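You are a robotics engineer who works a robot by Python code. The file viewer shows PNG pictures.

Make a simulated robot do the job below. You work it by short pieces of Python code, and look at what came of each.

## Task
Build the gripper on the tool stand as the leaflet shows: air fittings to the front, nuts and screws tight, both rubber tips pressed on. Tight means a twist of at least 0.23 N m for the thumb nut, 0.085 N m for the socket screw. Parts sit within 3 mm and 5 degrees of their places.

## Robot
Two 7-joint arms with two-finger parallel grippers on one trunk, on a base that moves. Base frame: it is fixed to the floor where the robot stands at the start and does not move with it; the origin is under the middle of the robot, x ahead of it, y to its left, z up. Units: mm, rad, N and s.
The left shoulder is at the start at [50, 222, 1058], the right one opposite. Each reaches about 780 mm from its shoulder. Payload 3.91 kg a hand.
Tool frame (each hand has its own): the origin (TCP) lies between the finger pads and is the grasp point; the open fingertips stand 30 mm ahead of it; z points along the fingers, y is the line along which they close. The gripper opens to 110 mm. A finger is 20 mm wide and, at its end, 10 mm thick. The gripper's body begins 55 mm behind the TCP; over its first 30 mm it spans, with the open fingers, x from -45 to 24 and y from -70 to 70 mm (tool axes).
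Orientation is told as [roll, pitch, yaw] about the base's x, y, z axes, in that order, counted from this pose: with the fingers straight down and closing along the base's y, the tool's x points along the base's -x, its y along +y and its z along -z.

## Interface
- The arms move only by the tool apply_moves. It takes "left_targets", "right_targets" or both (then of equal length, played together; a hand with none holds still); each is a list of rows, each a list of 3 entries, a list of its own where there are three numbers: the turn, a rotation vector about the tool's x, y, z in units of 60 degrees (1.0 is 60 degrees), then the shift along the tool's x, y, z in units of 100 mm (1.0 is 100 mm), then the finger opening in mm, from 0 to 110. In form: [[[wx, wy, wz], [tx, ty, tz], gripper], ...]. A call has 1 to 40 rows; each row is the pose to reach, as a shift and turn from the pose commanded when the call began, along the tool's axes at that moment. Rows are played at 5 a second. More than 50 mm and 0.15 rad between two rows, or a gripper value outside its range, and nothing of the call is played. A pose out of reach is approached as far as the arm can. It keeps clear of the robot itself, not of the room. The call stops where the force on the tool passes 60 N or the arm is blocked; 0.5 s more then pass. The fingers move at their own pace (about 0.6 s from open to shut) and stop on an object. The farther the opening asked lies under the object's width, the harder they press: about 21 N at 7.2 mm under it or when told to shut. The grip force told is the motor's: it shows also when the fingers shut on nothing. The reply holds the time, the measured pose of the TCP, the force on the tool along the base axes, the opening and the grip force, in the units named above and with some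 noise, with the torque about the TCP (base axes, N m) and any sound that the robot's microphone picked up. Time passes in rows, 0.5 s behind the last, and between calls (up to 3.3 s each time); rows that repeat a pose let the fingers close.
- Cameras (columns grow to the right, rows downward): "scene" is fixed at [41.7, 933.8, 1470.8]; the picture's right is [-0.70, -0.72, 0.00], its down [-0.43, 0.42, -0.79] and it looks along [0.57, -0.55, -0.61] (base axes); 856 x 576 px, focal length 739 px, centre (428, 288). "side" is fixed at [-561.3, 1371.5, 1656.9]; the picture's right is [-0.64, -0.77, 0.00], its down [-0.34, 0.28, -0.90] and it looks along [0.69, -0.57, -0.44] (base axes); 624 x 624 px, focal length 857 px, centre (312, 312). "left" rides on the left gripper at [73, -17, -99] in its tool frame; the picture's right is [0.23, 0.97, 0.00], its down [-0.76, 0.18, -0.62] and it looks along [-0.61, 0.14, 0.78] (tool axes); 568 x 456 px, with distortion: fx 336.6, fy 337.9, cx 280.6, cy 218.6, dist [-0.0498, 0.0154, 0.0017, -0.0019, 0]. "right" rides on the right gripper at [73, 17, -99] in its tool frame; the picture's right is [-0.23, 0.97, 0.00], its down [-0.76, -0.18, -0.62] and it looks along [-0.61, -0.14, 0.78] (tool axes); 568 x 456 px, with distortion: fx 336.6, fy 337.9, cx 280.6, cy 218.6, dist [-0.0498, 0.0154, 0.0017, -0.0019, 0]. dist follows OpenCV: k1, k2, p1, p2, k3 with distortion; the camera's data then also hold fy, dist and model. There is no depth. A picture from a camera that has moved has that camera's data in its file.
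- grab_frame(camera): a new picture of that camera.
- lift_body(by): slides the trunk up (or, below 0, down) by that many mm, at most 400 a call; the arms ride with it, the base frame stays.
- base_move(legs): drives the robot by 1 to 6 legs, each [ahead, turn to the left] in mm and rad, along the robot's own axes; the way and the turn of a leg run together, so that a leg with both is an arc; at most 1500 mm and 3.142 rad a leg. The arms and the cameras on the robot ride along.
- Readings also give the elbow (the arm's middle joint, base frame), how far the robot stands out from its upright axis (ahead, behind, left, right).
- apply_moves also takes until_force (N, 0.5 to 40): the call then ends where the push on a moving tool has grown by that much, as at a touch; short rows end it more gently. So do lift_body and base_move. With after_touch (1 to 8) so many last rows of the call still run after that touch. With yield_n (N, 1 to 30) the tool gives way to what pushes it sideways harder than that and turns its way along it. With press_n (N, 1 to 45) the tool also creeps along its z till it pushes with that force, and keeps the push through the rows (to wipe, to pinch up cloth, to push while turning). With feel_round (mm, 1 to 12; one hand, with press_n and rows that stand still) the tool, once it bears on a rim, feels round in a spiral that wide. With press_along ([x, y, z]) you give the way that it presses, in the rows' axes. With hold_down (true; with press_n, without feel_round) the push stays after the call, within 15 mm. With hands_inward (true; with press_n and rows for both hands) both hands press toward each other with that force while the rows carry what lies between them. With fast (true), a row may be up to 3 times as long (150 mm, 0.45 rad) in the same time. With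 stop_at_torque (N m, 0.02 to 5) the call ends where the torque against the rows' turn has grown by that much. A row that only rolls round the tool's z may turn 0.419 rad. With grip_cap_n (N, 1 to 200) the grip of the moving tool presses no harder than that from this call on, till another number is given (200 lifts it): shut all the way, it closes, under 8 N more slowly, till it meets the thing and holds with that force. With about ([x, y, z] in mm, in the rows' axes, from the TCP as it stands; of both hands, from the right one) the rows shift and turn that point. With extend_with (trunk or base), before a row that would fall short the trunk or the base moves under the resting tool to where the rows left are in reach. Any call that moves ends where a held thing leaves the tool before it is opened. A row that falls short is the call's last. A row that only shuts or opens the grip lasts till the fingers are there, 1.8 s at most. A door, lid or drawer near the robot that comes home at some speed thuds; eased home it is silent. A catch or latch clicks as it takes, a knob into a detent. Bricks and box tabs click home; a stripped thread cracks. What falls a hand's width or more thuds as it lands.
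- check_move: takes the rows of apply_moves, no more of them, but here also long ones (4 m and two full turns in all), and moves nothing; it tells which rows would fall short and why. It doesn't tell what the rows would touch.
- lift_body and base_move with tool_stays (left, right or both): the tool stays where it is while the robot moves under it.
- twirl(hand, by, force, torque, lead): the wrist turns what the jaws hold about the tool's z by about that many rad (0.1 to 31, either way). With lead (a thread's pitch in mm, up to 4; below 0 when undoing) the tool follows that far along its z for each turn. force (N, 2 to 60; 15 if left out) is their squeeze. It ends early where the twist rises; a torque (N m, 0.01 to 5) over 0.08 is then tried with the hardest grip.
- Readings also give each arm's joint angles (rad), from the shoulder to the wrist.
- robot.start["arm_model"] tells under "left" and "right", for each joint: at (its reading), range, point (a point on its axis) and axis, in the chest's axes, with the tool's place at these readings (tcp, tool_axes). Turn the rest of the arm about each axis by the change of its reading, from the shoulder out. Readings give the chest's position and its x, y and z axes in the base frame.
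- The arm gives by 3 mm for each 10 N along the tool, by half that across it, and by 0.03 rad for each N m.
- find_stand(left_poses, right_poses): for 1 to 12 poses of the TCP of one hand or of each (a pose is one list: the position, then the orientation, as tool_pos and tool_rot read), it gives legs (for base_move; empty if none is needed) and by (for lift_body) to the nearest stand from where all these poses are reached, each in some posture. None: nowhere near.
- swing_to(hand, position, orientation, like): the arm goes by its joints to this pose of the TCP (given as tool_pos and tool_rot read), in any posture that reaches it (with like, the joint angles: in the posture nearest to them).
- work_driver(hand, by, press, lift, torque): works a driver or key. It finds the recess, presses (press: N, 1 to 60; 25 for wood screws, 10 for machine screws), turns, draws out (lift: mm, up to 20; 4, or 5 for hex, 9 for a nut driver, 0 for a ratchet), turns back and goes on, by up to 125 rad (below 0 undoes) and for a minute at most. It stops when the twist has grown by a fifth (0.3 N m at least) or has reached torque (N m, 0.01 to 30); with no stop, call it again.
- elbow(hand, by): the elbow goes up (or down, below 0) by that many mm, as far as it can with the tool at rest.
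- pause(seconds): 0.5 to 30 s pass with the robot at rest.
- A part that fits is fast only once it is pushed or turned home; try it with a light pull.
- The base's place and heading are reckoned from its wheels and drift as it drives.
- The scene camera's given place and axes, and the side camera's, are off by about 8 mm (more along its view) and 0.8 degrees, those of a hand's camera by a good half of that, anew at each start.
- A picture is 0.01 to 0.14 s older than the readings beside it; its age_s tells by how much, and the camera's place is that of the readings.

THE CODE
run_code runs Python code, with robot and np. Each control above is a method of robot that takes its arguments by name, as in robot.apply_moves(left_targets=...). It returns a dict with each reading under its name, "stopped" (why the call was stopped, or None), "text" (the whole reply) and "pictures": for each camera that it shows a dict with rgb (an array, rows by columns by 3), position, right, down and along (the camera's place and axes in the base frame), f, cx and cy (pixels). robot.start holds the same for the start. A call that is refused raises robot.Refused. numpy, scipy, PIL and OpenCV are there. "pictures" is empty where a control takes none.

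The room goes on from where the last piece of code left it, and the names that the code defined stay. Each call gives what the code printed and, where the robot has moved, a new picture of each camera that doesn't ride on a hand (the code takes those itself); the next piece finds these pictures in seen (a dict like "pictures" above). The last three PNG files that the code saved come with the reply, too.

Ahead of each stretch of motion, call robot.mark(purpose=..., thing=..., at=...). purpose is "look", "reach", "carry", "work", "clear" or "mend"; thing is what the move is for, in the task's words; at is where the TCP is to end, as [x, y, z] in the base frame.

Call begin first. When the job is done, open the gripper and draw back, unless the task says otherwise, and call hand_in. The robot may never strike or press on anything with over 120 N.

Request:
begin()

```text
The code runs in /workdir/runs/start0.
clock: 0.0
left_tool_pos: [275.9, 372.2, 1115.0]
left_tool_rot: [0.002, -0.001, 0.002]
left_wrist_force: [0.1, 0.5, 0.8]
left_wrist_torque: [-0.02, -0.02, 0.01]
left_gripper_width: 110.2
left_finger_force: 0.0
left_joint angles: [0.321, 2.152, 0.183, 1.929, 2.3, -1.815, 0.412]
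left_elbow: [16.8, 468.7, 1222.9]
right_tool_pos: [400.2, 49.8, 1106.6]
right_tool_rot: [-0.001, 0.0, -0.001]
right_wrist_force: [-0.3, 0.3, -0.1]
right_wrist_torque: [0.03, 0.02, 0.0]
right_gripper_width: 110.2
right_finger_force: 0.2
right_joint angles: [1.93, -0.014, -1.213, 1.22, 1.815, -2.011, 1.354]
right_elbow: [324.0, -199.4, 1169.3]
trunk travel left (down, up): [-300.0, 182.0]
robot x, y, heading: [-0.8, 1.8, -0.003]
stands out: [445.0, 293.0, 541.0, 293.0]
chest position: [-0.2, -0.7, 1057.9]
chest axes: [[1.0, 0.0, 0.0], [0.0, 1.0, 0.0], [0.0, 0.0, 1.0]]
at 0 s; pictures: scene, side
```

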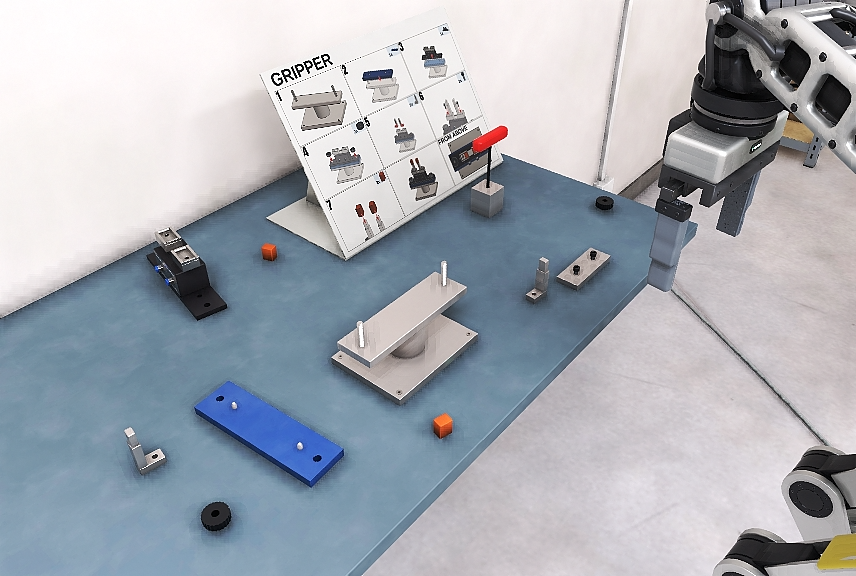

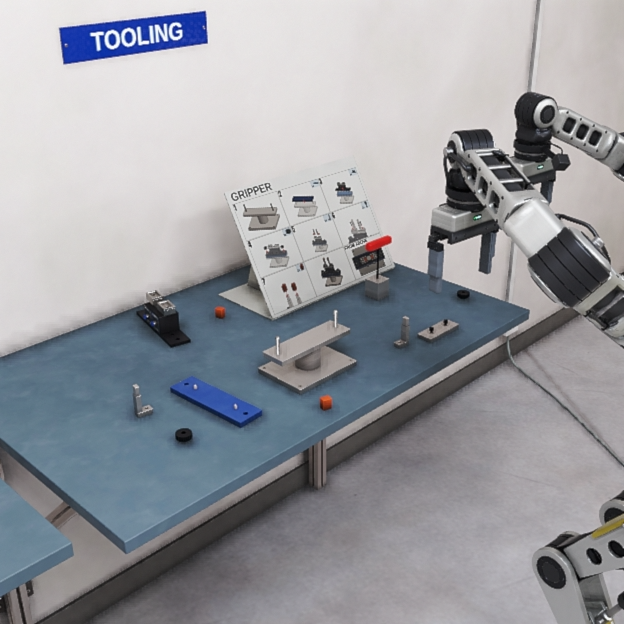

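```python
import numpy as np, cv2, json
from PIL import Image
print(robot.start.keys())
for k,v in robot.start.items():
    if k not in('pictures','text'): print(k, v)
P={}
for c in ['scene','side','left','right']:
    r=robot.grab_frame(camera=c)
    p=r['pictures'][c]; P[c]=p
    print(c,{k:v for k,v in p.items() if k!='rgb'})
    Image.fromarray(p['rgb']).save(f'{c}0.png')
im=Image.fromarray(P['scene']['rgb']).crop((250,0,530,270)).resize((1400,1350),Image.LANCZOS); im.save('leaf.png')
Image.fromarray(P['left']['rgb']).resize((1136,912),Image.LANCZOS).save('l.png')
Image.fromarray(P['right']['rgb']).resize((1136,912),Image.LANCZOS).save('r.png')
```

```text
dict_keys(['stopped', 'text', 'clock', 'left_tool_pos', 'left_tool_rot', 'left_wrist_force', 'left_wrist_torque', 'left_gripper_width', 'left_finger_force', 'left_joint angles', 'left_elbow', 'right_tool_pos', 'right_tool_rot', 'right_wrist_force', 'right_wrist_torque', 'right_gripper_width', 'right_finger_force', 'right_joint angles', 'right_elbow', 'trunk travel left (down, up)', 'robot x, y, heading', 'stands out', 'chest position', 'chest axes', 'pictures', 'arm_model'])
stopped None
clock 0.0
left_tool_pos [275.9, 372.2, 1115.0]
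left_tool_rot [0.002, -0.001, 0.002]
left_wrist_force [0.1, 0.5, 0.8]
left_wrist_torque [-0.02, -0.02, 0.01]
left_gripper_width 110.2
left_finger_force 0.0
left_joint angles [0.321, 2.152, 0.183, 1.929, 2.3, -1.815, 0.412]
left_elbow [16.8, 468.7, 1222.9]
right_tool_pos [400.2, 49.8, 1106.6]
right_tool_rot [-0.001, 0.0, -0.001]
right_wrist_force [-0.3, 0.3, -0.1]
right_wrist_torque [0.03, 0.02, 0.0]
right_gripper_width 110.2
right_finger_force 0.2
right_joint angles [1.93, -0.014, -1.213, 1.22, 1.815, -2.011, 1.354]
right_elbow [324.0, -199.4, 1169.3]
trunk travel left (down, up) [-300.0, 182.0]
robot x, y, heading [-0.8, 1.8, -0.003]
stands out [445.0, 293.0, 541.0, 293.0]
chest position [-0.2, -0.7, 1057.9]
chest axes [[1.0, 0.0, 0.0], [0.0, 1.0, 0.0], [0.0, 0.0, 1.0]]
arm_model {'left': {'at': [0.32097, 2.15164, 0.18396, 1.92911, 2.29982, -1.81549, 0.41155], 'range': [[-1.15192, 2.96706], [-0.40143, 2.56563], [-2.56563, 2.56563], [0.03491, 2.51327], [-2.86234, 2.86234], [-2.00713, 2.00713], [-3.00197, 3.00197]], 'point': [[50.0, 157.8, 0.0], [50.0, 222.2, 0.0], [34.5, 296.9, 46.5], [16.2, 469.0, 164.1], [101.1, 448.3, 199.5], [275.2, 372.5, 247.2], [275.3, 372.5, 192.2]], 'axis': [[0.0, -1.0, 0.0], [0.9489, 0.0, 0.3155], [0.1731, -0.836, -0.5207], [0.4328, 0.5395, -0.7222], [-0.8892, 0.3871, -0.2437], [-0.3988, -0.917, -0.0017], [-0.002, -0.0009, 1.0]], 'slides': [False, False, False, False, False, False, False], 'tcp': [275.6, 372.7, 57.2], 'tool_axes': [[-1.0, -0.0014, -0.002], [-0.0014, 1.0, 0.0009], [0.002, 0.0009, -1.0]]}, 'right': {'at': [1.93033, -0.01396, -1.21231, 1.21911, 1.81479, -2.00992, 1.35368], 'range': [[-1.15192, 2.96706], [-0.40143, 2.56563], [-2.56563, 2.56563], [0.03491, 2.51327], [-2.86234, 2.86234], [-2.00713, 2.00713], [-3.00197, 3.00197]], 'point':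 [[50.0, -157.8, 0.0], [50.0, -222.2, 0.0], [133.6, -221.0, 31.4], [325.8, -199.3, 111.2], [362.3, -124.1, 154.7], [400.5, 49.0, 238.0], [400.5, 49.0, 183.0]], 'axis': [[0.0, -1.0, 0.0], [0.3518, 0.0, -0.9361], [0.936, 0.014, 0.3517], [-0.3248, -0.3508, 0.8783], [0.195, 0.8839, 0.4252], [0.9765, -0.2154, 0.0], [0.0, -0.0001, -1.0]], 'slides': [False, False, False, False, False, False, False], 'tcp': [400.5, 49.0, 48.0], 'tool_axes': [[-1.0, 0.0, 0.0], [0.0, 1.0, -0.0001], [0.0, -0.0001, -1.0]]}}
scene {'position': array([  41.7,  933.8, 1470.8]), 'right': array([-0.6979, -0.7162,  0.    ]), 'down': array([-0.4345,  0.4234, -0.7949]), 'along': array([ 0.5693, -0.5548, -0.6067]), 'f': 739.2, 'cx': 428.0, 'cy': 288.0, 'age_s': 0.09}
side {'position': array([-561.3, 1371.5, 1656.9]), 'right': array([-0.6364, -0.7713,  0.    ]), 'down': array([-0.3364,  0.2775, -0.8999]), 'along': array([ 0.6941, -0.5727, -0.4361]), 'f': 857.2, 'cx': 312.0, 'cy': 312.0, 'age_s': 0.059}
left {'position': array([ 203.1,  354.1, 1213.7]), 'right': array([-2.282e-01,  9.736e-01, -9.000e-04]), 'down': array([0.7597, 0.1786, 0.6252]), 'along': array([ 0.6089,  0.142 , -0.7804]), 'f': 336.6, 'cx': 280.6, 'cy': 218.6, 'fy': 337.9, 'dist': array([-0.0498,  0.0154,  0.0017, -0.0019,  0.    ]), 'model': 'radial', 'age_s': 0.046}
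right {'position': array([ 327.9,   67.2, 1205.1]), 'right': array([0.2276, 0.9738, 0.0013]), 'down': array([ 0.7611, -0.1787,  0.6235]), 'along': array([ 0.6074, -0.1409, -0.7817]), 'f': 336.6, 'cx': 280.6, 'cy': 218.6, 'fy': 337.9, 'dist': array([-0.0498,  0.0154,  0.0017, -0.0019,  0.    ]), 'model': 'radial', 'age_s': 0.027}
at 0 s; pictures: leaf.png, l.png, r.png
```

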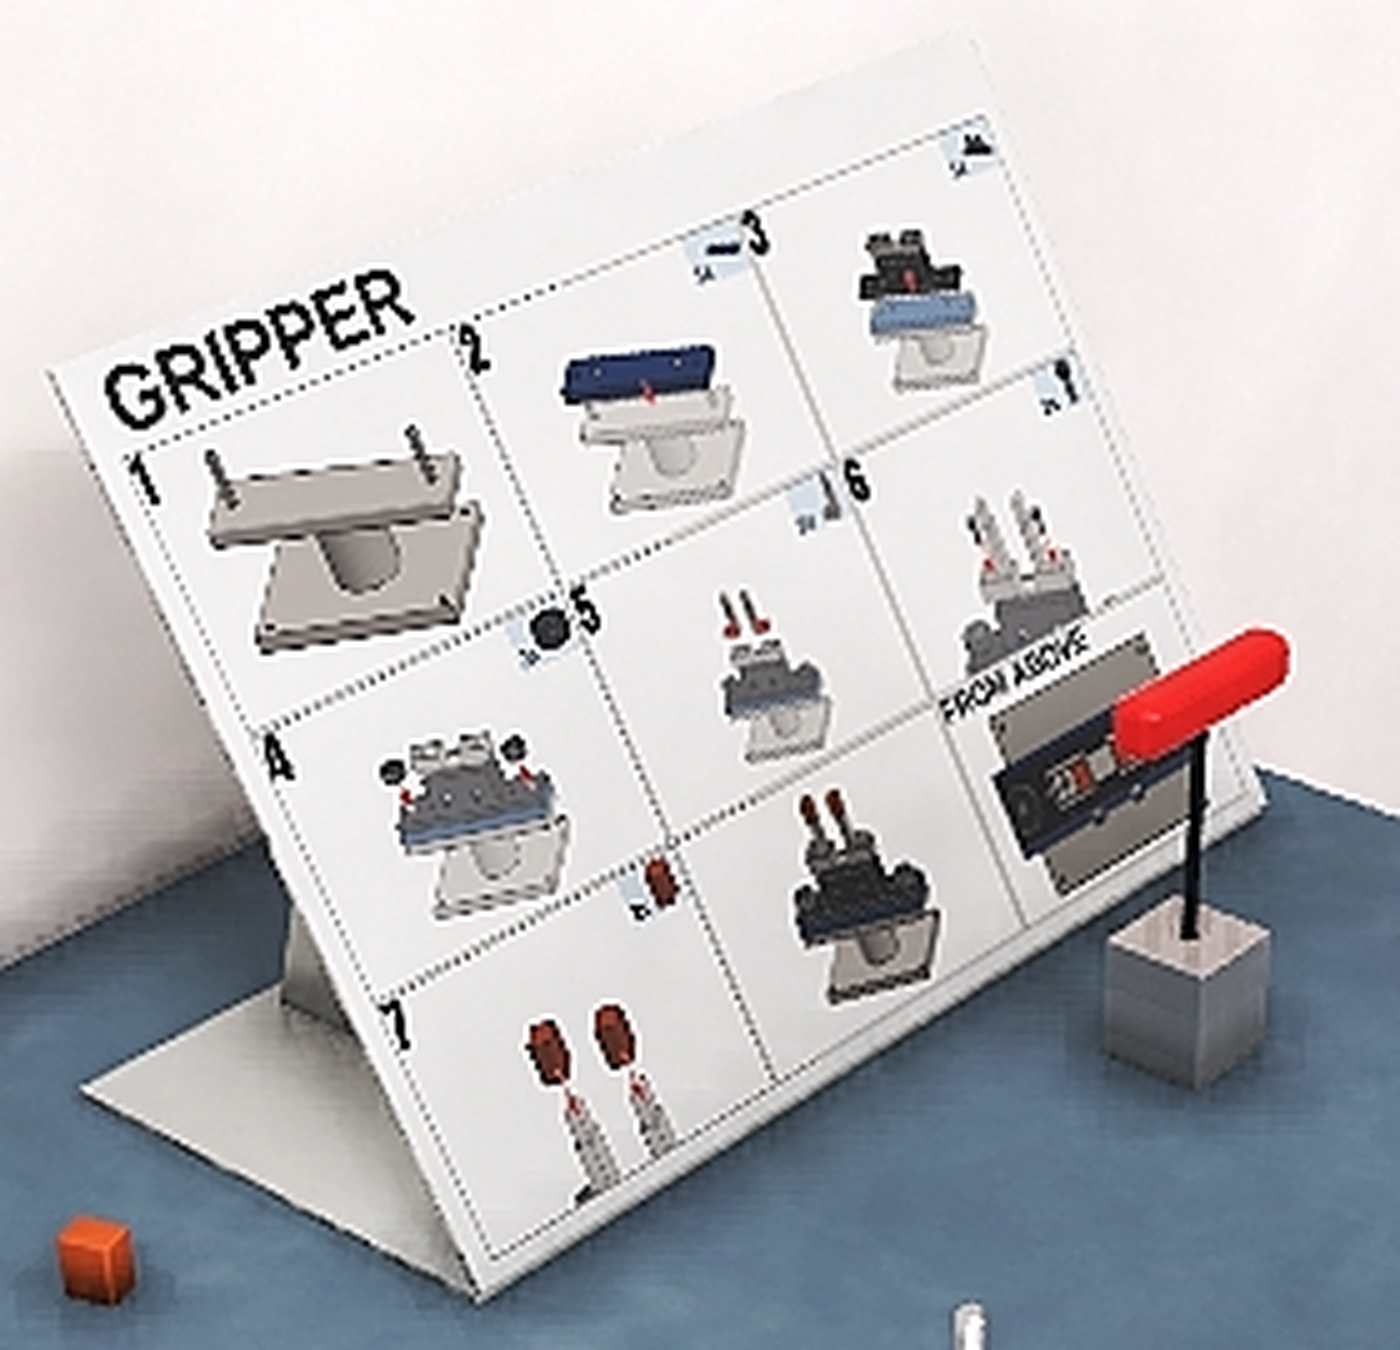

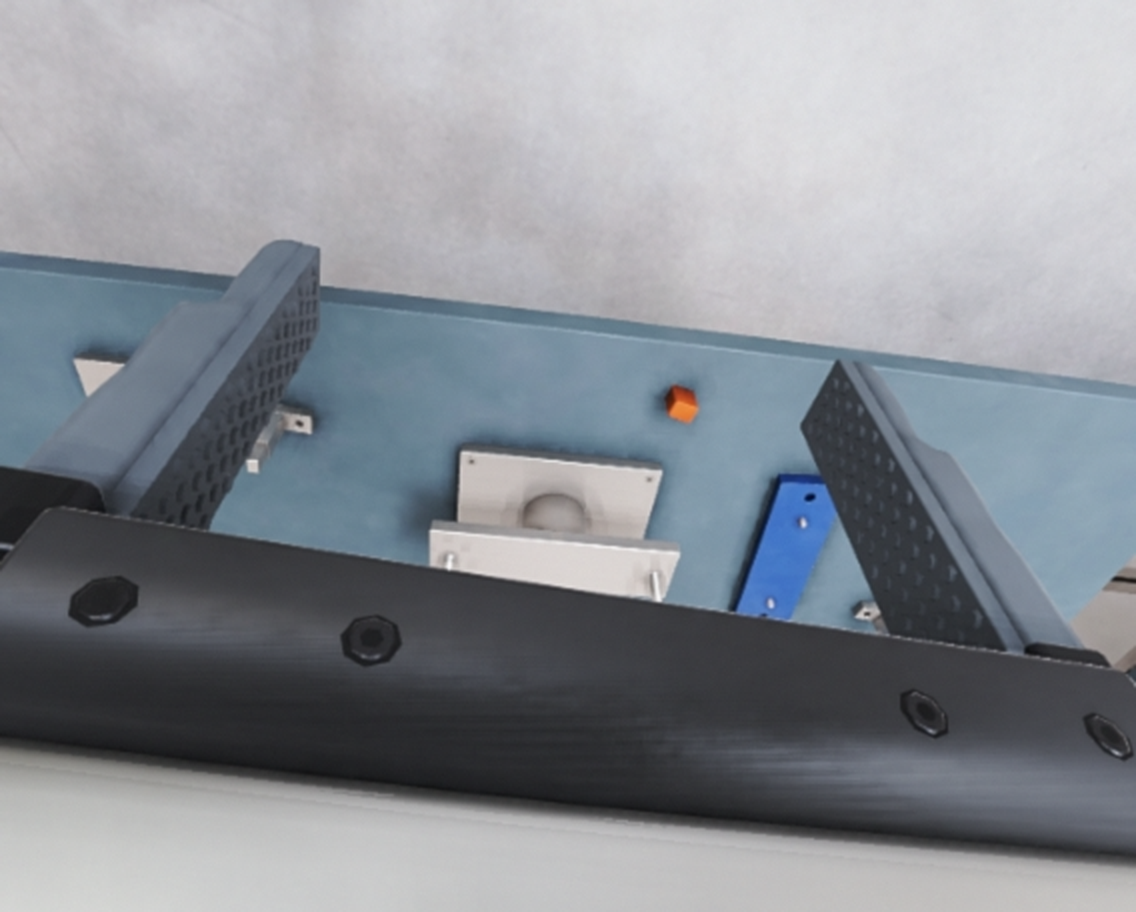

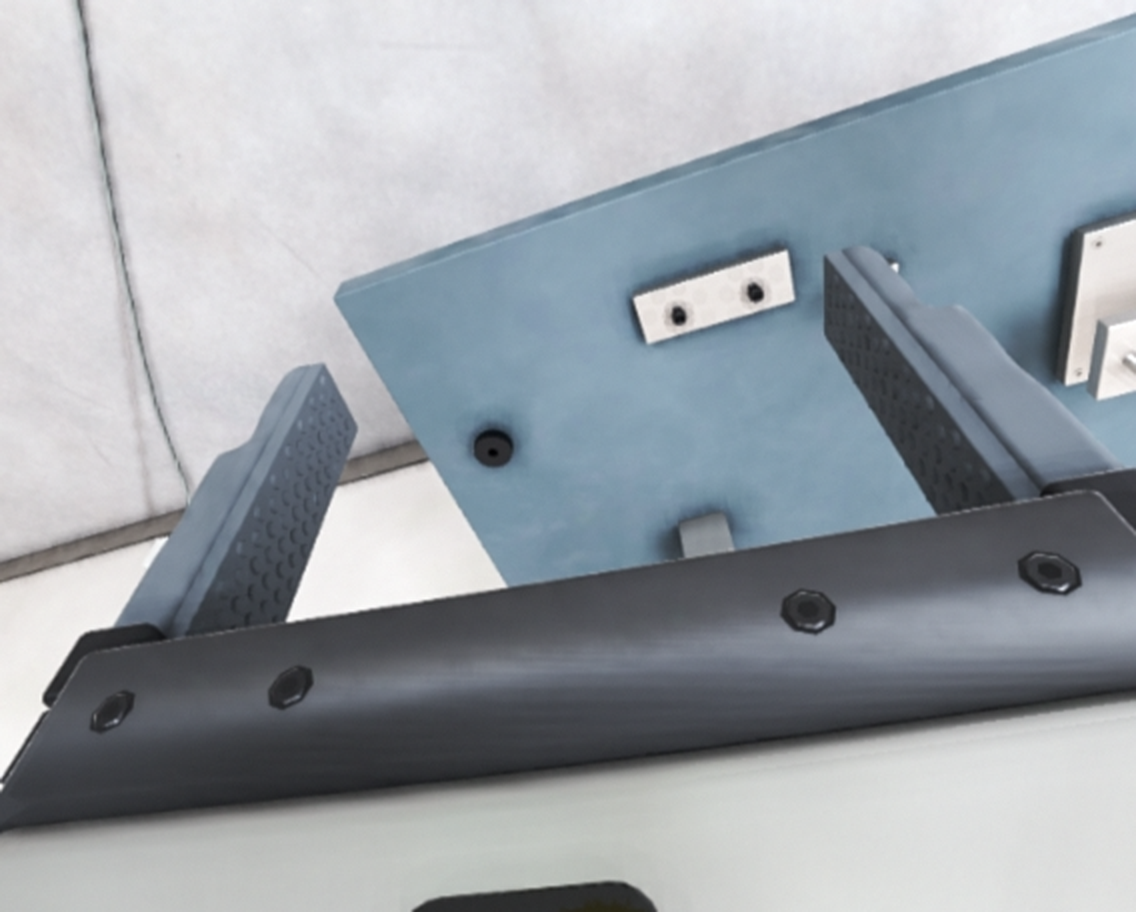

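```python
def grab(c,n=1):
    acc=None
    for i in range(n):
        p=robot.grab_frame(camera=c)['pictures'][c]
        acc=p['rgb'].astype(float) if acc is None else acc+p['rgb']
    p=dict(p); p['rgb']=np.clip(acc/n+0.5,0,255).astype(np.uint8)
    return p
def ray(p,uv):
    u,v=uv
    if 'dist' in p:
        K=np.array([[p['f'],0,p['cx']],[0,p.get('fy',p['f']),p['cy']],[0,0,1]])
        x,y=cv2.undistortPoints(np.array([[[u,v]]],float),K,np.array(p['dist'],float))[0,0]
    else:
        x,y=(u-p['cx'])/p['f'],(v-p['cy'])/p['f']
    d=x*np.array(p['right'])+y*np.array(p['down'])+np.array(p['along'])
    return np.array(p['position'],float),d/np.linalg.norm(d)
def proj(p,X):
    X=np.atleast_2d(np.array(X,float))-p['position']
    c=np.stack([X@p['right'],X@p['down'],X@p['along']],1)
    x,y=c[:,0]/c[:,2],c[:,1]/c[:,2]
    if 'dist' in p:
        k1,k2,p1,p2,k3=p['dist']; r2=x*x+y*y; rad=1+k1*r2+k2*r2*r2+k3*r2**3
        x,y=x*rad+2*p1*x*y+p2*(r2+2*x*x), y*rad+p1*(r2+2*y*y)+2*p2*x*y
    o=np.stack([p['f']*x+p['cx'],p.get('fy',p['f'])*y+p['cy']],1)
    return o[0] if len(o)==1 else o
def onz(p,uv,z):
    o,d=ray(p,uv); return o+d*(z-o[2])/d[2]
def tri(obs):
    A=np.zeros((3,3));b=np.zeros(3)
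    for p,uv in obs:
        o,d=ray(p,uv);M=np.eye(3)-np.outer(d,d);A+=M;b+=M@o
    X=np.linalg.solve(A,b)
    return X,[round(float(np.linalg.norm(np.cross(X-ray(p,uv)[0],ray(p,uv)[1]))),1) for p,uv in obs]
from PIL import ImageDraw
def crop(p,box,s,name=None,grid=10,pts=None,rs=Image.BICUBIC):
    x0,y0,x1,y1=box
    im=Image.fromarray(p['rgb']).crop(box).resize(((x1-x0)*s,(y1-y0)*s),rs)
    d=ImageDraw.Draw(im)
    if grid:
        for x in range((x0//grid+1)*grid,x1,grid):
            X=(x-x0+0.5)*s; d.line([(X,0),(X,8)],fill=(255,255,0)); d.text((X+2,8),str(x),fill=(255,255,0))
        for y in range((y0//grid+1)*grid,y1,grid):
            Y=(y-y0+0.5)*s; d.line([(0,Y),(8,Y)],fill=(255,255,0)); d.text((10,Y-5),str(y),fill=(255,255,0))
    if pts is not None:
        for u,v in pts:
            X,Y=(u-x0+0.5)*s,(v-y0+0.5)*s
            d.line([(X-5,Y),(X+5,Y)],fill=(0,255,0));d.line([(X,Y-5),(X,Y+5)],fill=(0,255,0))
    if name: im.save(name)
    return im
np.set_printoptions(precision=2,suppress=True)
S0=grab('scene',8); D0=grab('side',8); L0=grab('left',6); R0=grab('right',6)
crop(S0,(110,210,360,550),4,'a.png',20)
crop(S0,(320,230,500,450),6,'b.png',20)
crop(S0,(450,110,640,320),6,'c.png',20)
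```

```text
at 0 s; pictures: a.png, b.png, c.png
```

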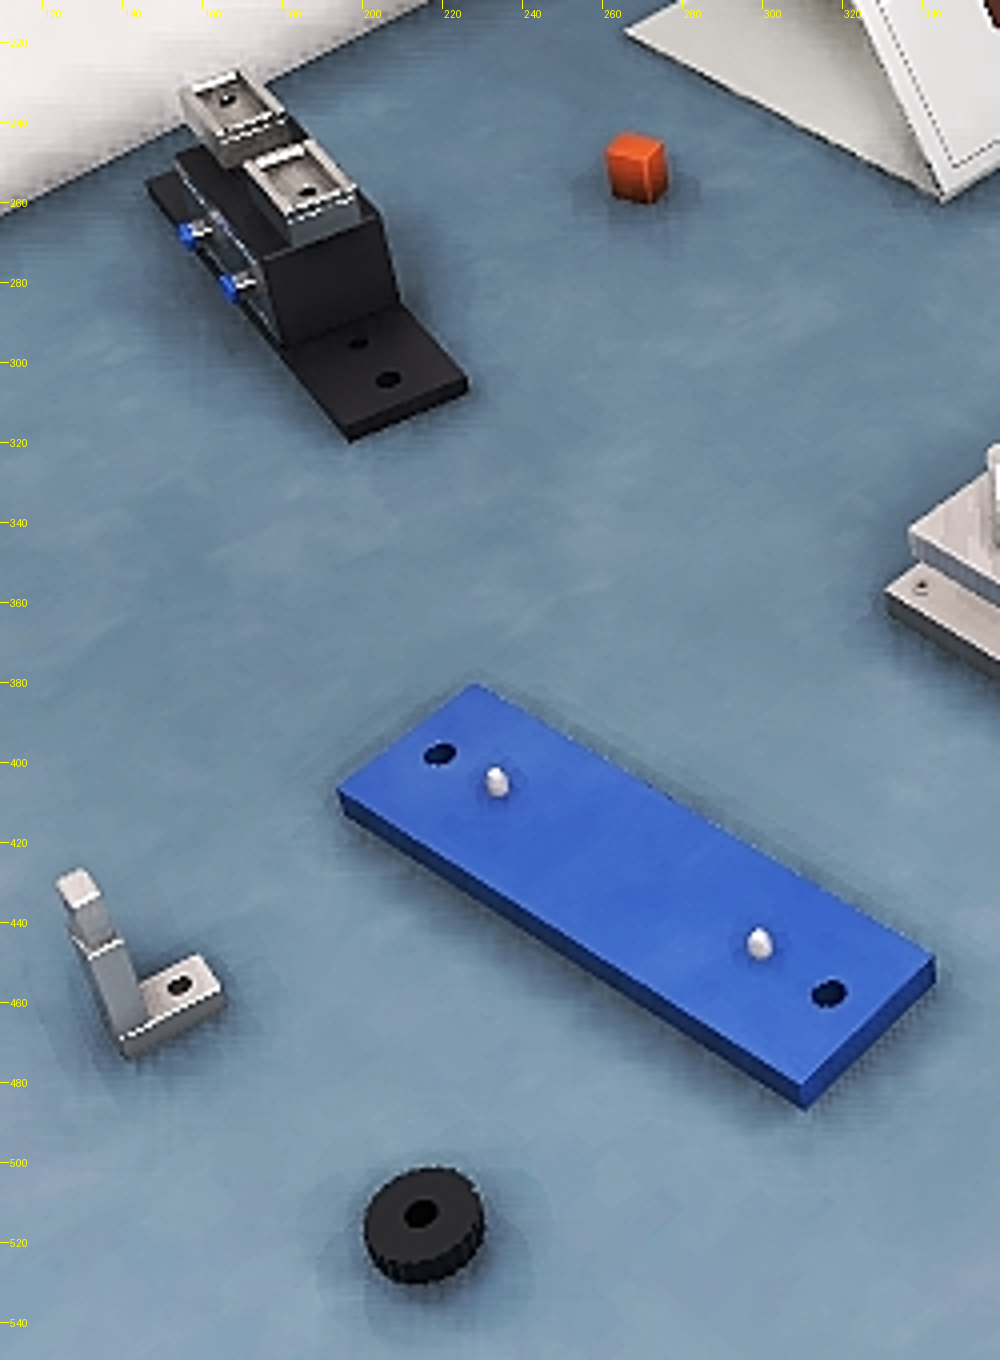

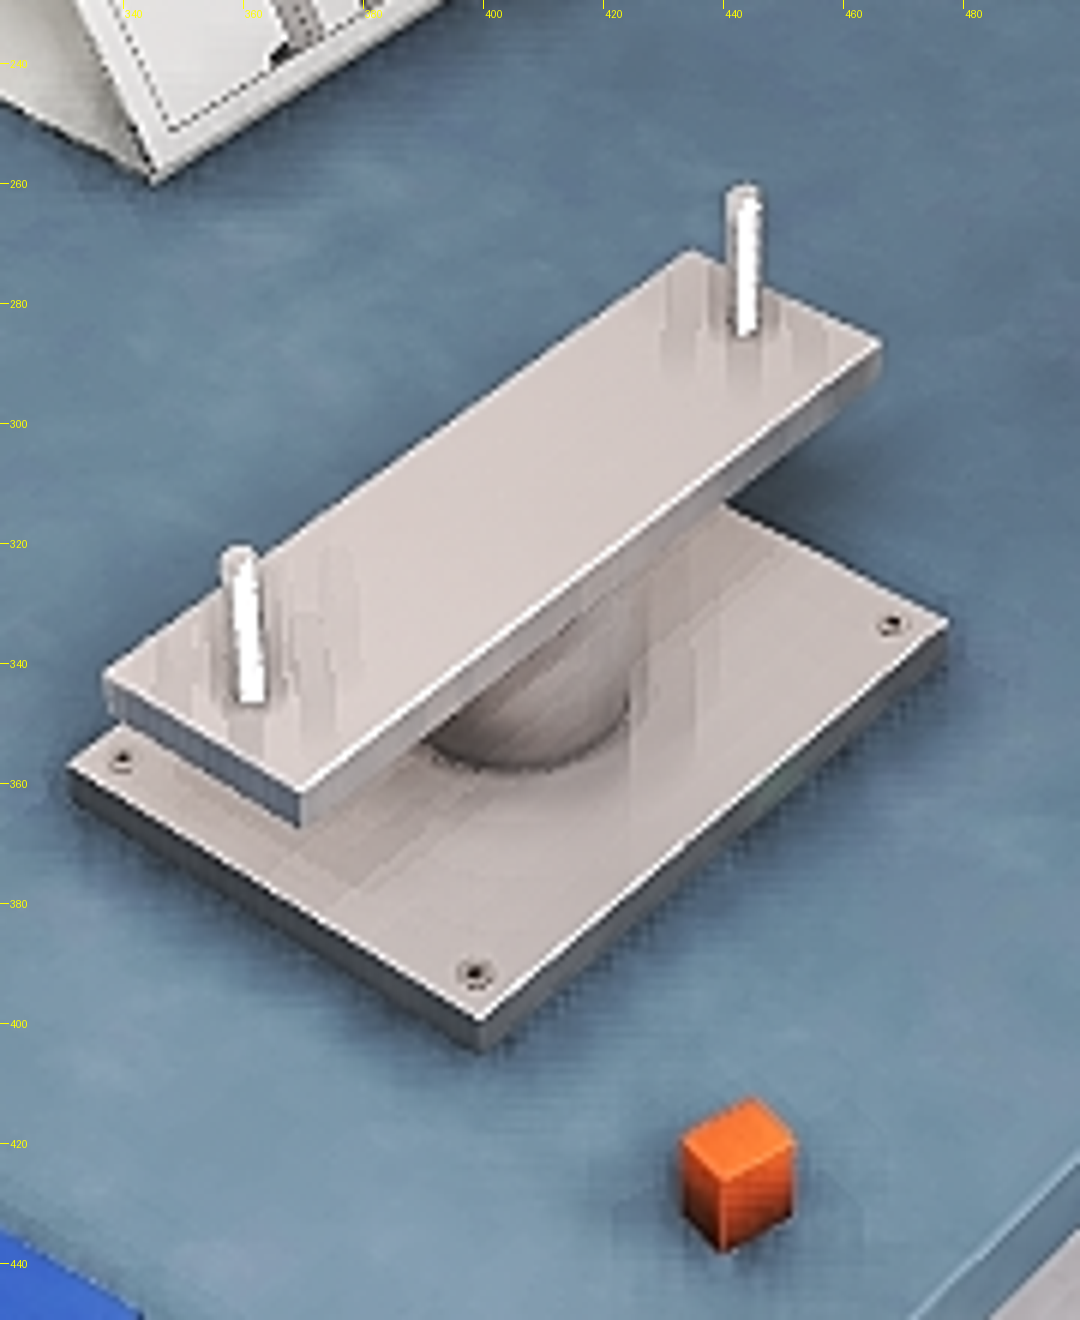

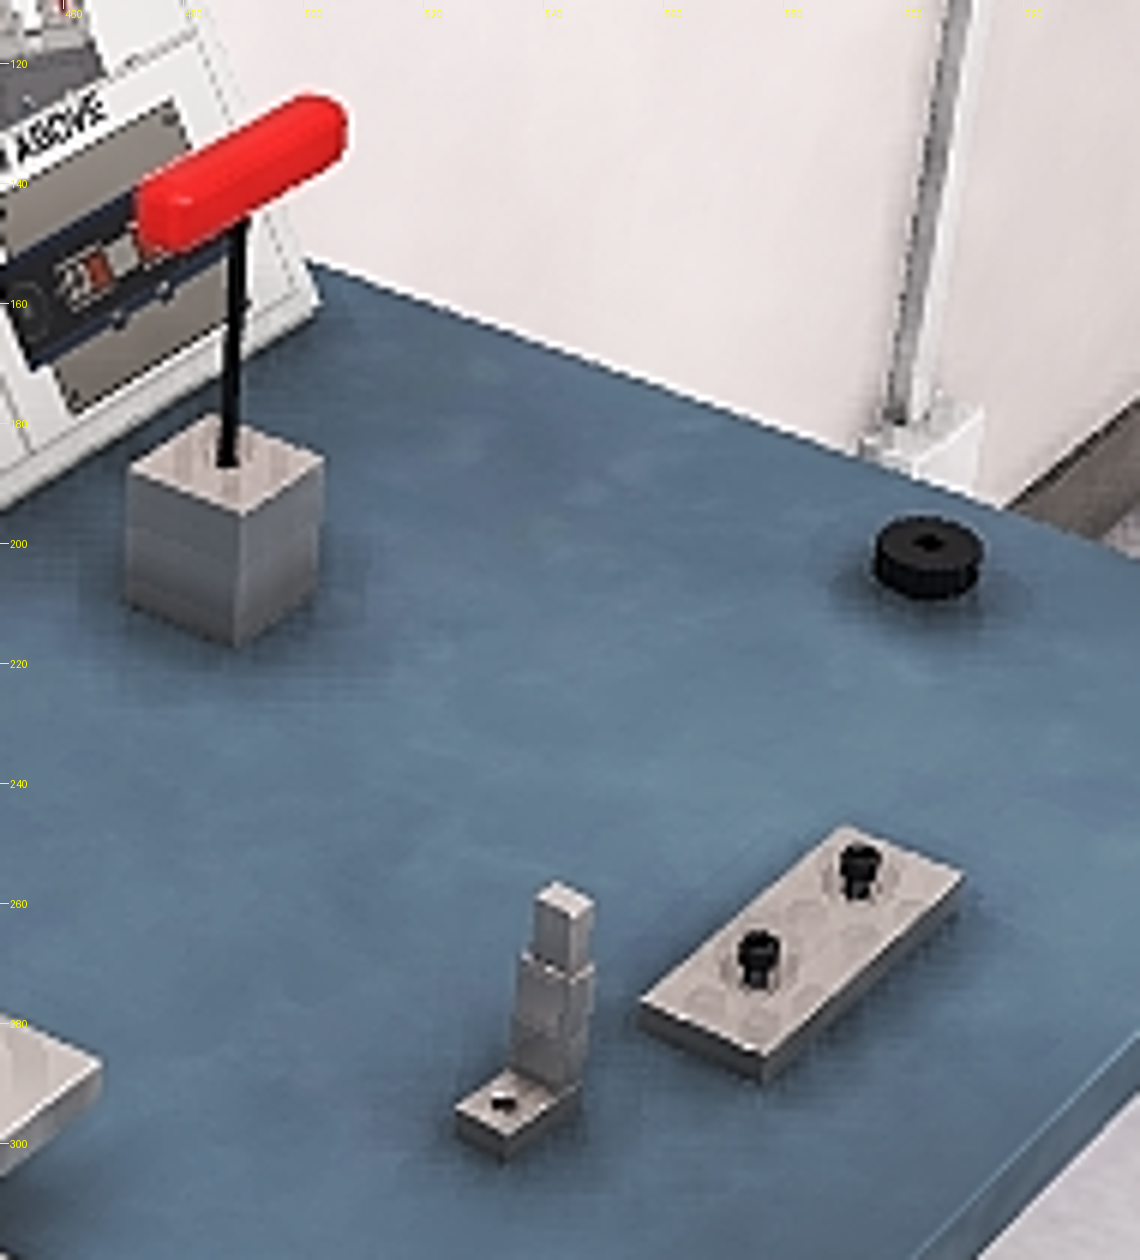

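```python
crop(D0,(120,270,480,460),4,'a.png',20)
crop(L0,(110,170,460,330),4,'b.png',20)
crop(R0,(150,90,568,300),3,'c.png',20)
```

```text
at 0 s; pictures: a.png, b.png, c.png
```

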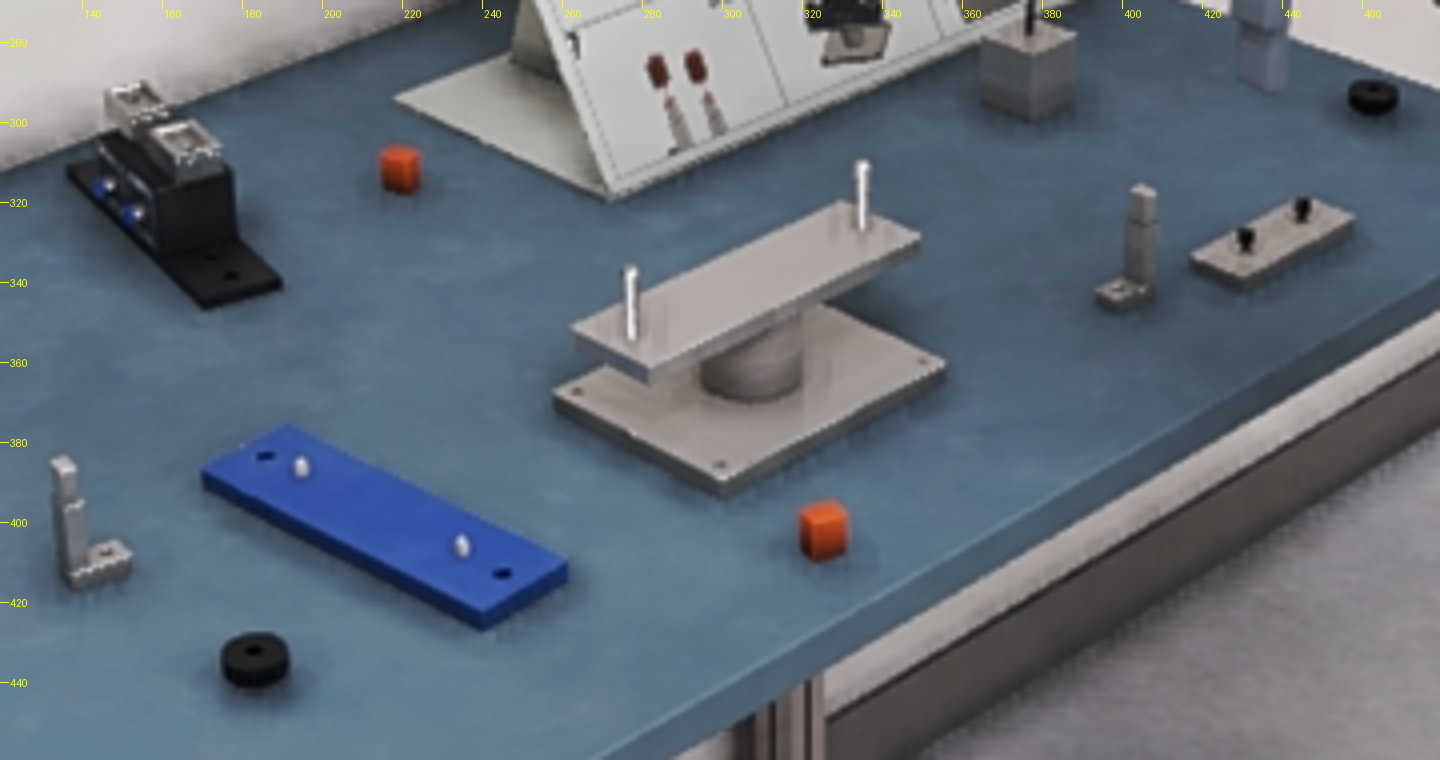

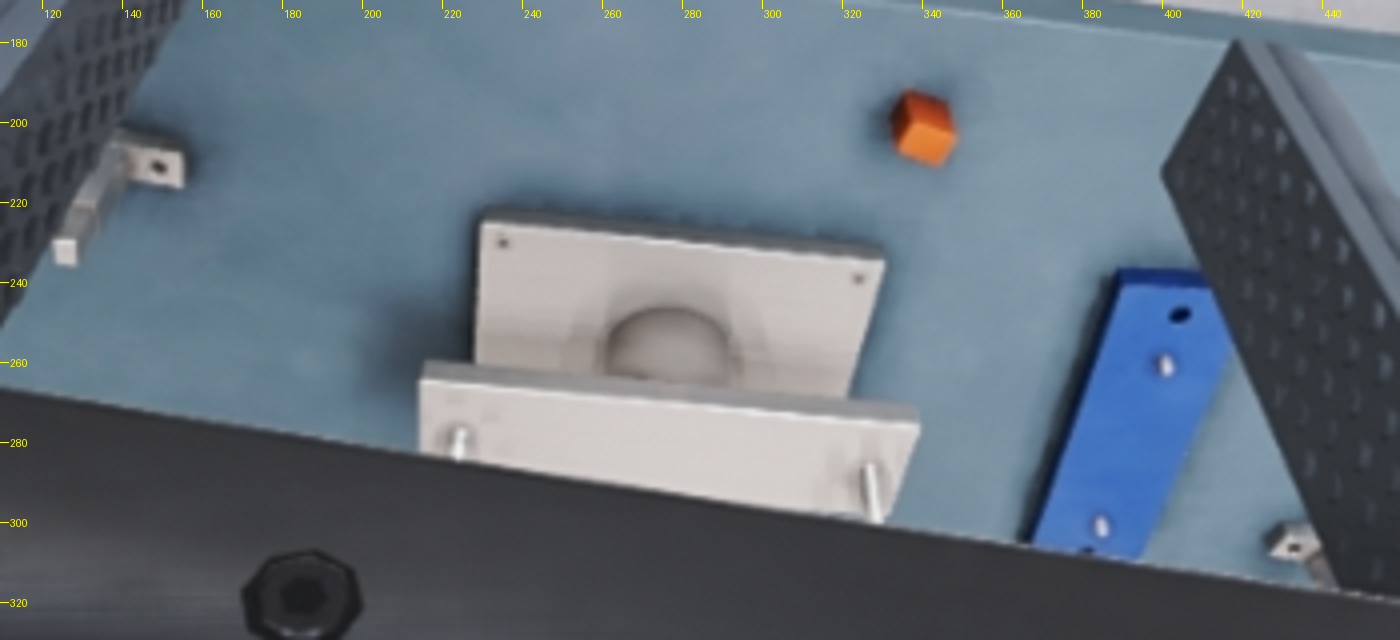

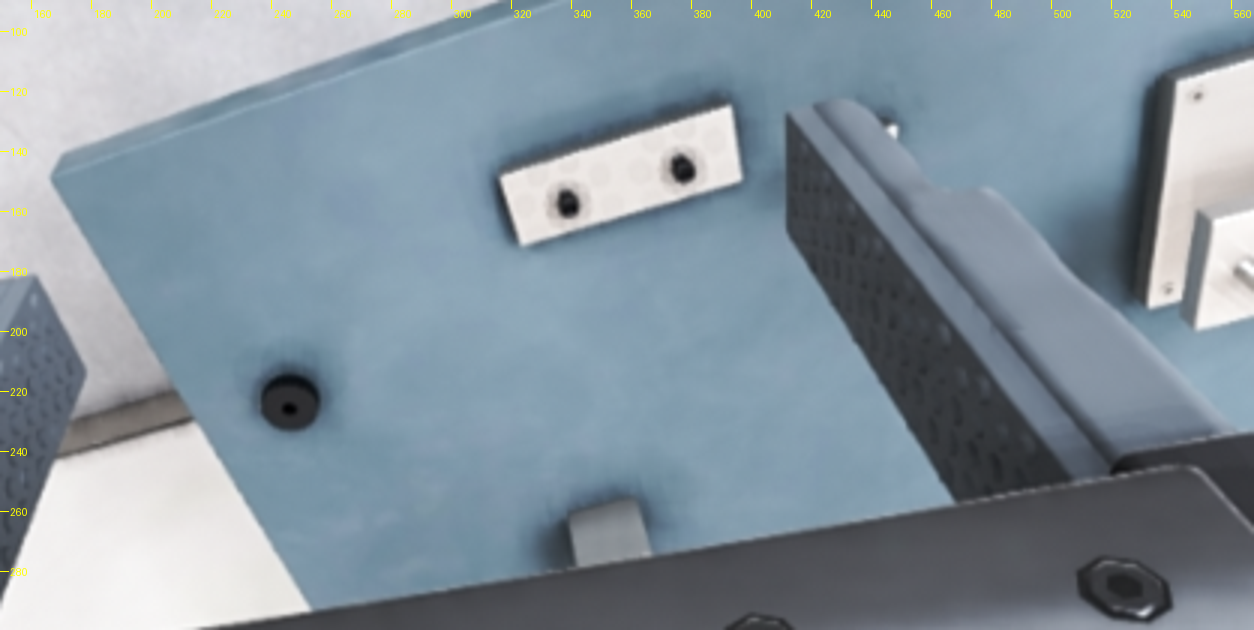

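```python
src=np.float32([[250+125/5,458/5],[250+985/5,117/5],[250+1245/5,795/5],[250+492/5,1258/5]])-0.5
dst=np.float32([[60,60],[1500,60],[1500,1260],[60,1260]])
H=cv2.getPerspectiveTransform(src,dst)
w=cv2.warpPerspective(S0['rgb'],H,(1560,1320),flags=cv2.INTER_CUBIC)
Image.fromarray(w).save('leaf.png')
```

```text
at 0 s; pictures: leaf.png
```

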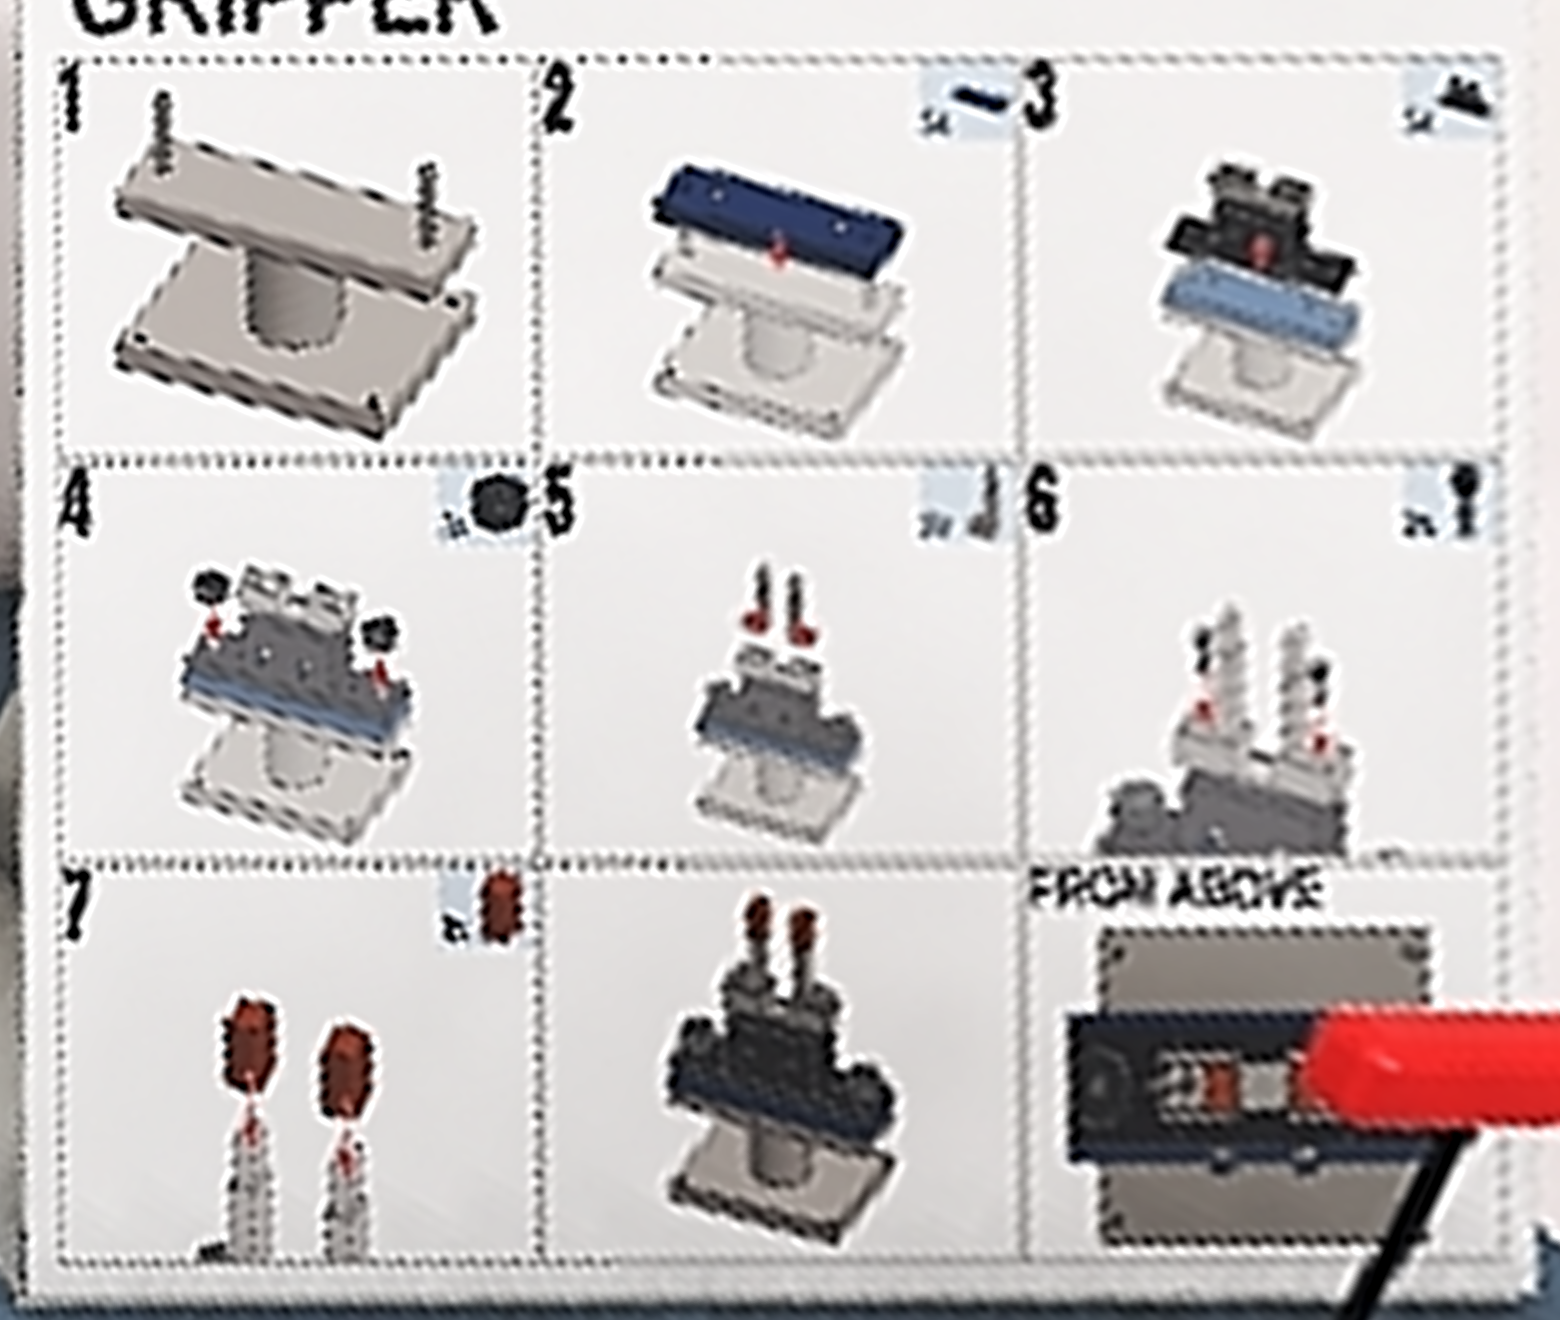

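```python
from scipy.optimize import least_squares
from scipy.spatial.transform import Rotation as Rot
OBS=[]  # (cam name, picture, point name, uv, sigma)
def add(cam,p,org,s,d,sig=0.5):
    for k,(X,Y) in d.items(): OBS.append((cam,p,k,(org[0]+X/s-0.5,org[1]+Y/s-0.5),sig))
add('scene',S0,(110,210),4,dict(bA=(475,684),bB=(339,790),bC=(804,1085),bD=(935,957),bh1=(440,753),bh2=(828,993),f1top=(78,887),f1hole=(179,986),n1=(421,1213),t2=(636,147),gh=(388,379)))
add('scene',S0,(320,230),6,dict(sFR=(692,251),sNR=(881,343),sNL=(301,793),sFL=(104,677),pNR=(948,622),pNL=(481,1019),pFL=(68,768),qNR=(891,624),qNL=(475,972),qFL=(122,758),stR=(744,192),stL=(239,556),t1=(738,1139)))
add('scene',S0,(450,110),6,dict(f2top=(564,899),f2hole=(503,1103),wFR=(845,825),wNR=(965,876),wNL=(764,1053),wFL=(641,1001),sc2=(860,855),sc1=(759,941),n2=(929,542)))
add('side',D0,(120,270),4,dict(bA=(289,425),bB=(202,471),bC=(484,612),bD=(568,564),bh1=(265,456),bh2=(502,573),f1top=(63,462),f1hole=(107,552),n1=(254,650),t2=(400,152),t1=(824,510),sFR=(841,202),sNR=(920,235),sNL=(649,368),sFL=(572,326),pNR=(945,363),pNL=(722,478),pFL=(554,393),qNR=(923,361),qNL=(720,464),qFL=(577,391),stR=(863,164),stL=(630,270),f2top=(1143,189),f2hole=(1119,290),sc2=(1303,202),sc1=(1246,232),n2=(1374,89),gh=(231,275)))
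add('left',L0,(110,170),4,dict(pNR=(484,222),pNL=(885,261),qNR=(503,243),qNL=(858,279),sNR=(421,379),sNL=(920,424),t1=(928,143),bD=(1120,284),bh2=(1180,315),f2top=(65,251),f2hole=(159,167),f1hole=(1294,547)))
add('right',R0,(150,90),3,dict(wNR=(500,176),wFR=(521,246),wFL=(743,180),wNL=(731,104),sc2=(568,207),sc1=(684,172),n2=(289,408),qNR=(1197,95),pNR=(1175,81),sNR=(1213,222),sFR=(1196,329)))
CAMS=['scene','side','left','right']
def corr(p,c):
    R=np.stack([p['right'],p['down'],p['along']],1)
    u,_,vt=np.linalg.svd(R); R=u@vt
    R2=R@Rot.from_rotvec(c[3:]).as_matrix()
    q=dict(p); q['position']=np.array(p['position'])+R@c[:3]; q['right'],q['down'],q['along']=R2.T
    return q
LEVEL=[['bA','bB','bC','bD','bh1','bh2'],['sFR','sNR','sNL','sFL'],['pNR','pNL','pFL','qNR','qNL','qFL'],['stR','stL'],['f1top','f2top'],['f1hole','f2hole'],['n1','n2'],['t1','t2'],['wFR','wNR','wNL','wFL'],['sc1','sc2']]
def BA(extra=None):
    names=sorted({o[2] for o in OBS})
    X0=np.array([tri([(o[1],o[3]) for o in OBS if o[2]==n])[0] for n in names])
    def res(x):
        C={c:x[6*i:6*i+6] for i,c in enumerate(CAMS)}; X=dict(zip(names,x[24:].reshape(-1,3)))
        r=[];cache={}
        for cam,p,k,uv,s in OBS:
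            if id(p) not in cache: cache[id(p)]=corr(p,C[cam])
            r+=list((proj(cache[id(p)],X[k])-uv)/s)
        for c in CAMS:
            f=1 if c in('scene','side') else 0.55
            r+=list(C[c][:3]/(np.array([5,5,9])*f))+list(C[c][3:]/(0.009*f))
        for g in LEVEL:
            g=[k for k in g if k in X]
            z=np.array([X[k][2] for k in g]); r+=list((z-z.mean())/0.2)
        if extra: r+=list(extra(X))
        return np.array(r)
    s=least_squares(res,np.r_[np.zeros(24),X0.ravel()],x_scale=np.r_[np.tile([1,1,1,.002,.002,.002],4),np.ones(X0.size)],loss='soft_l1',f_scale=2)
    C={c:s.x[6*i:6*i+6] for i,c in enumerate(CAMS)}; X=dict(zip(names,s.x[24:].reshape(-1,3)))
    return C,X,s
C,X,s=BA()
print(s.cost,len(s.fun))
for c in C: print(c,C[c][:3],np.degrees(C[c][3:]))
for k in X: print(k,X[k])
```

```text
15.854482302712476 226
scene [-2.55 -5.05 11.06] [-0.12 -0.06  0.17]
side [ 1.25  2.36 -6.85] [-0.2  -0.34 -0.05]
left [-0.59  0.15  1.45] [ 0.05 -0.16 -0.27]
right [ 0.46 -1.06 -3.1 ] [0.21 0.01 0.13]
bA [706.87 641.83 810.01]
bB [696.51 696.23 810.  ]
bC [510.08 662.26 810.01]
bD [520.14 608.24 809.96]
bh1 [688.66 666.   810.01]
bh2 [530.64 638.38 810.07]
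f1hole [662.18 767.18 808.98]
f1top [663.73 783.03 861.93]
f2hole [551.88 227.97 808.98]
f2top [552.17 212.05 861.91]
gh [864.56 579.07 807.61]
n1 [543.55 760.39 814.91]
n2 [628.28 -55.99 814.93]
pFL [649.08 523.67 810.75]
pNL [531.14 510.41 810.76]
pNR [548.37 351.87 810.68]
qFL [643.39 513.38 810.75]
qNL [542.08 502.55 810.78]
qNR [556.57 361.52 810.79]
sFL [615.8  535.   865.65]
sFR [636.05 346.99 865.67]
sNL [561.51 529.03 865.6 ]
sNR [581.97 340.63 865.64]
sc1 [539.52 144.73 820.94]
sc2 [544.72  94.92 820.92]
stL [593.9  515.19 899.08]
stR [611.25 354.77 899.08]
t1 [464.5  503.29 821.99]
t2 [906.72 441.87 821.99]
wFL [554.44 171.9  809.92]
wFR [565.02  72.12 809.93]
wNL [518.79 168.07 809.92]
wNR [529.04  68.87 809.91]
at 0 s; pictures: none, as the robot has not moved
```

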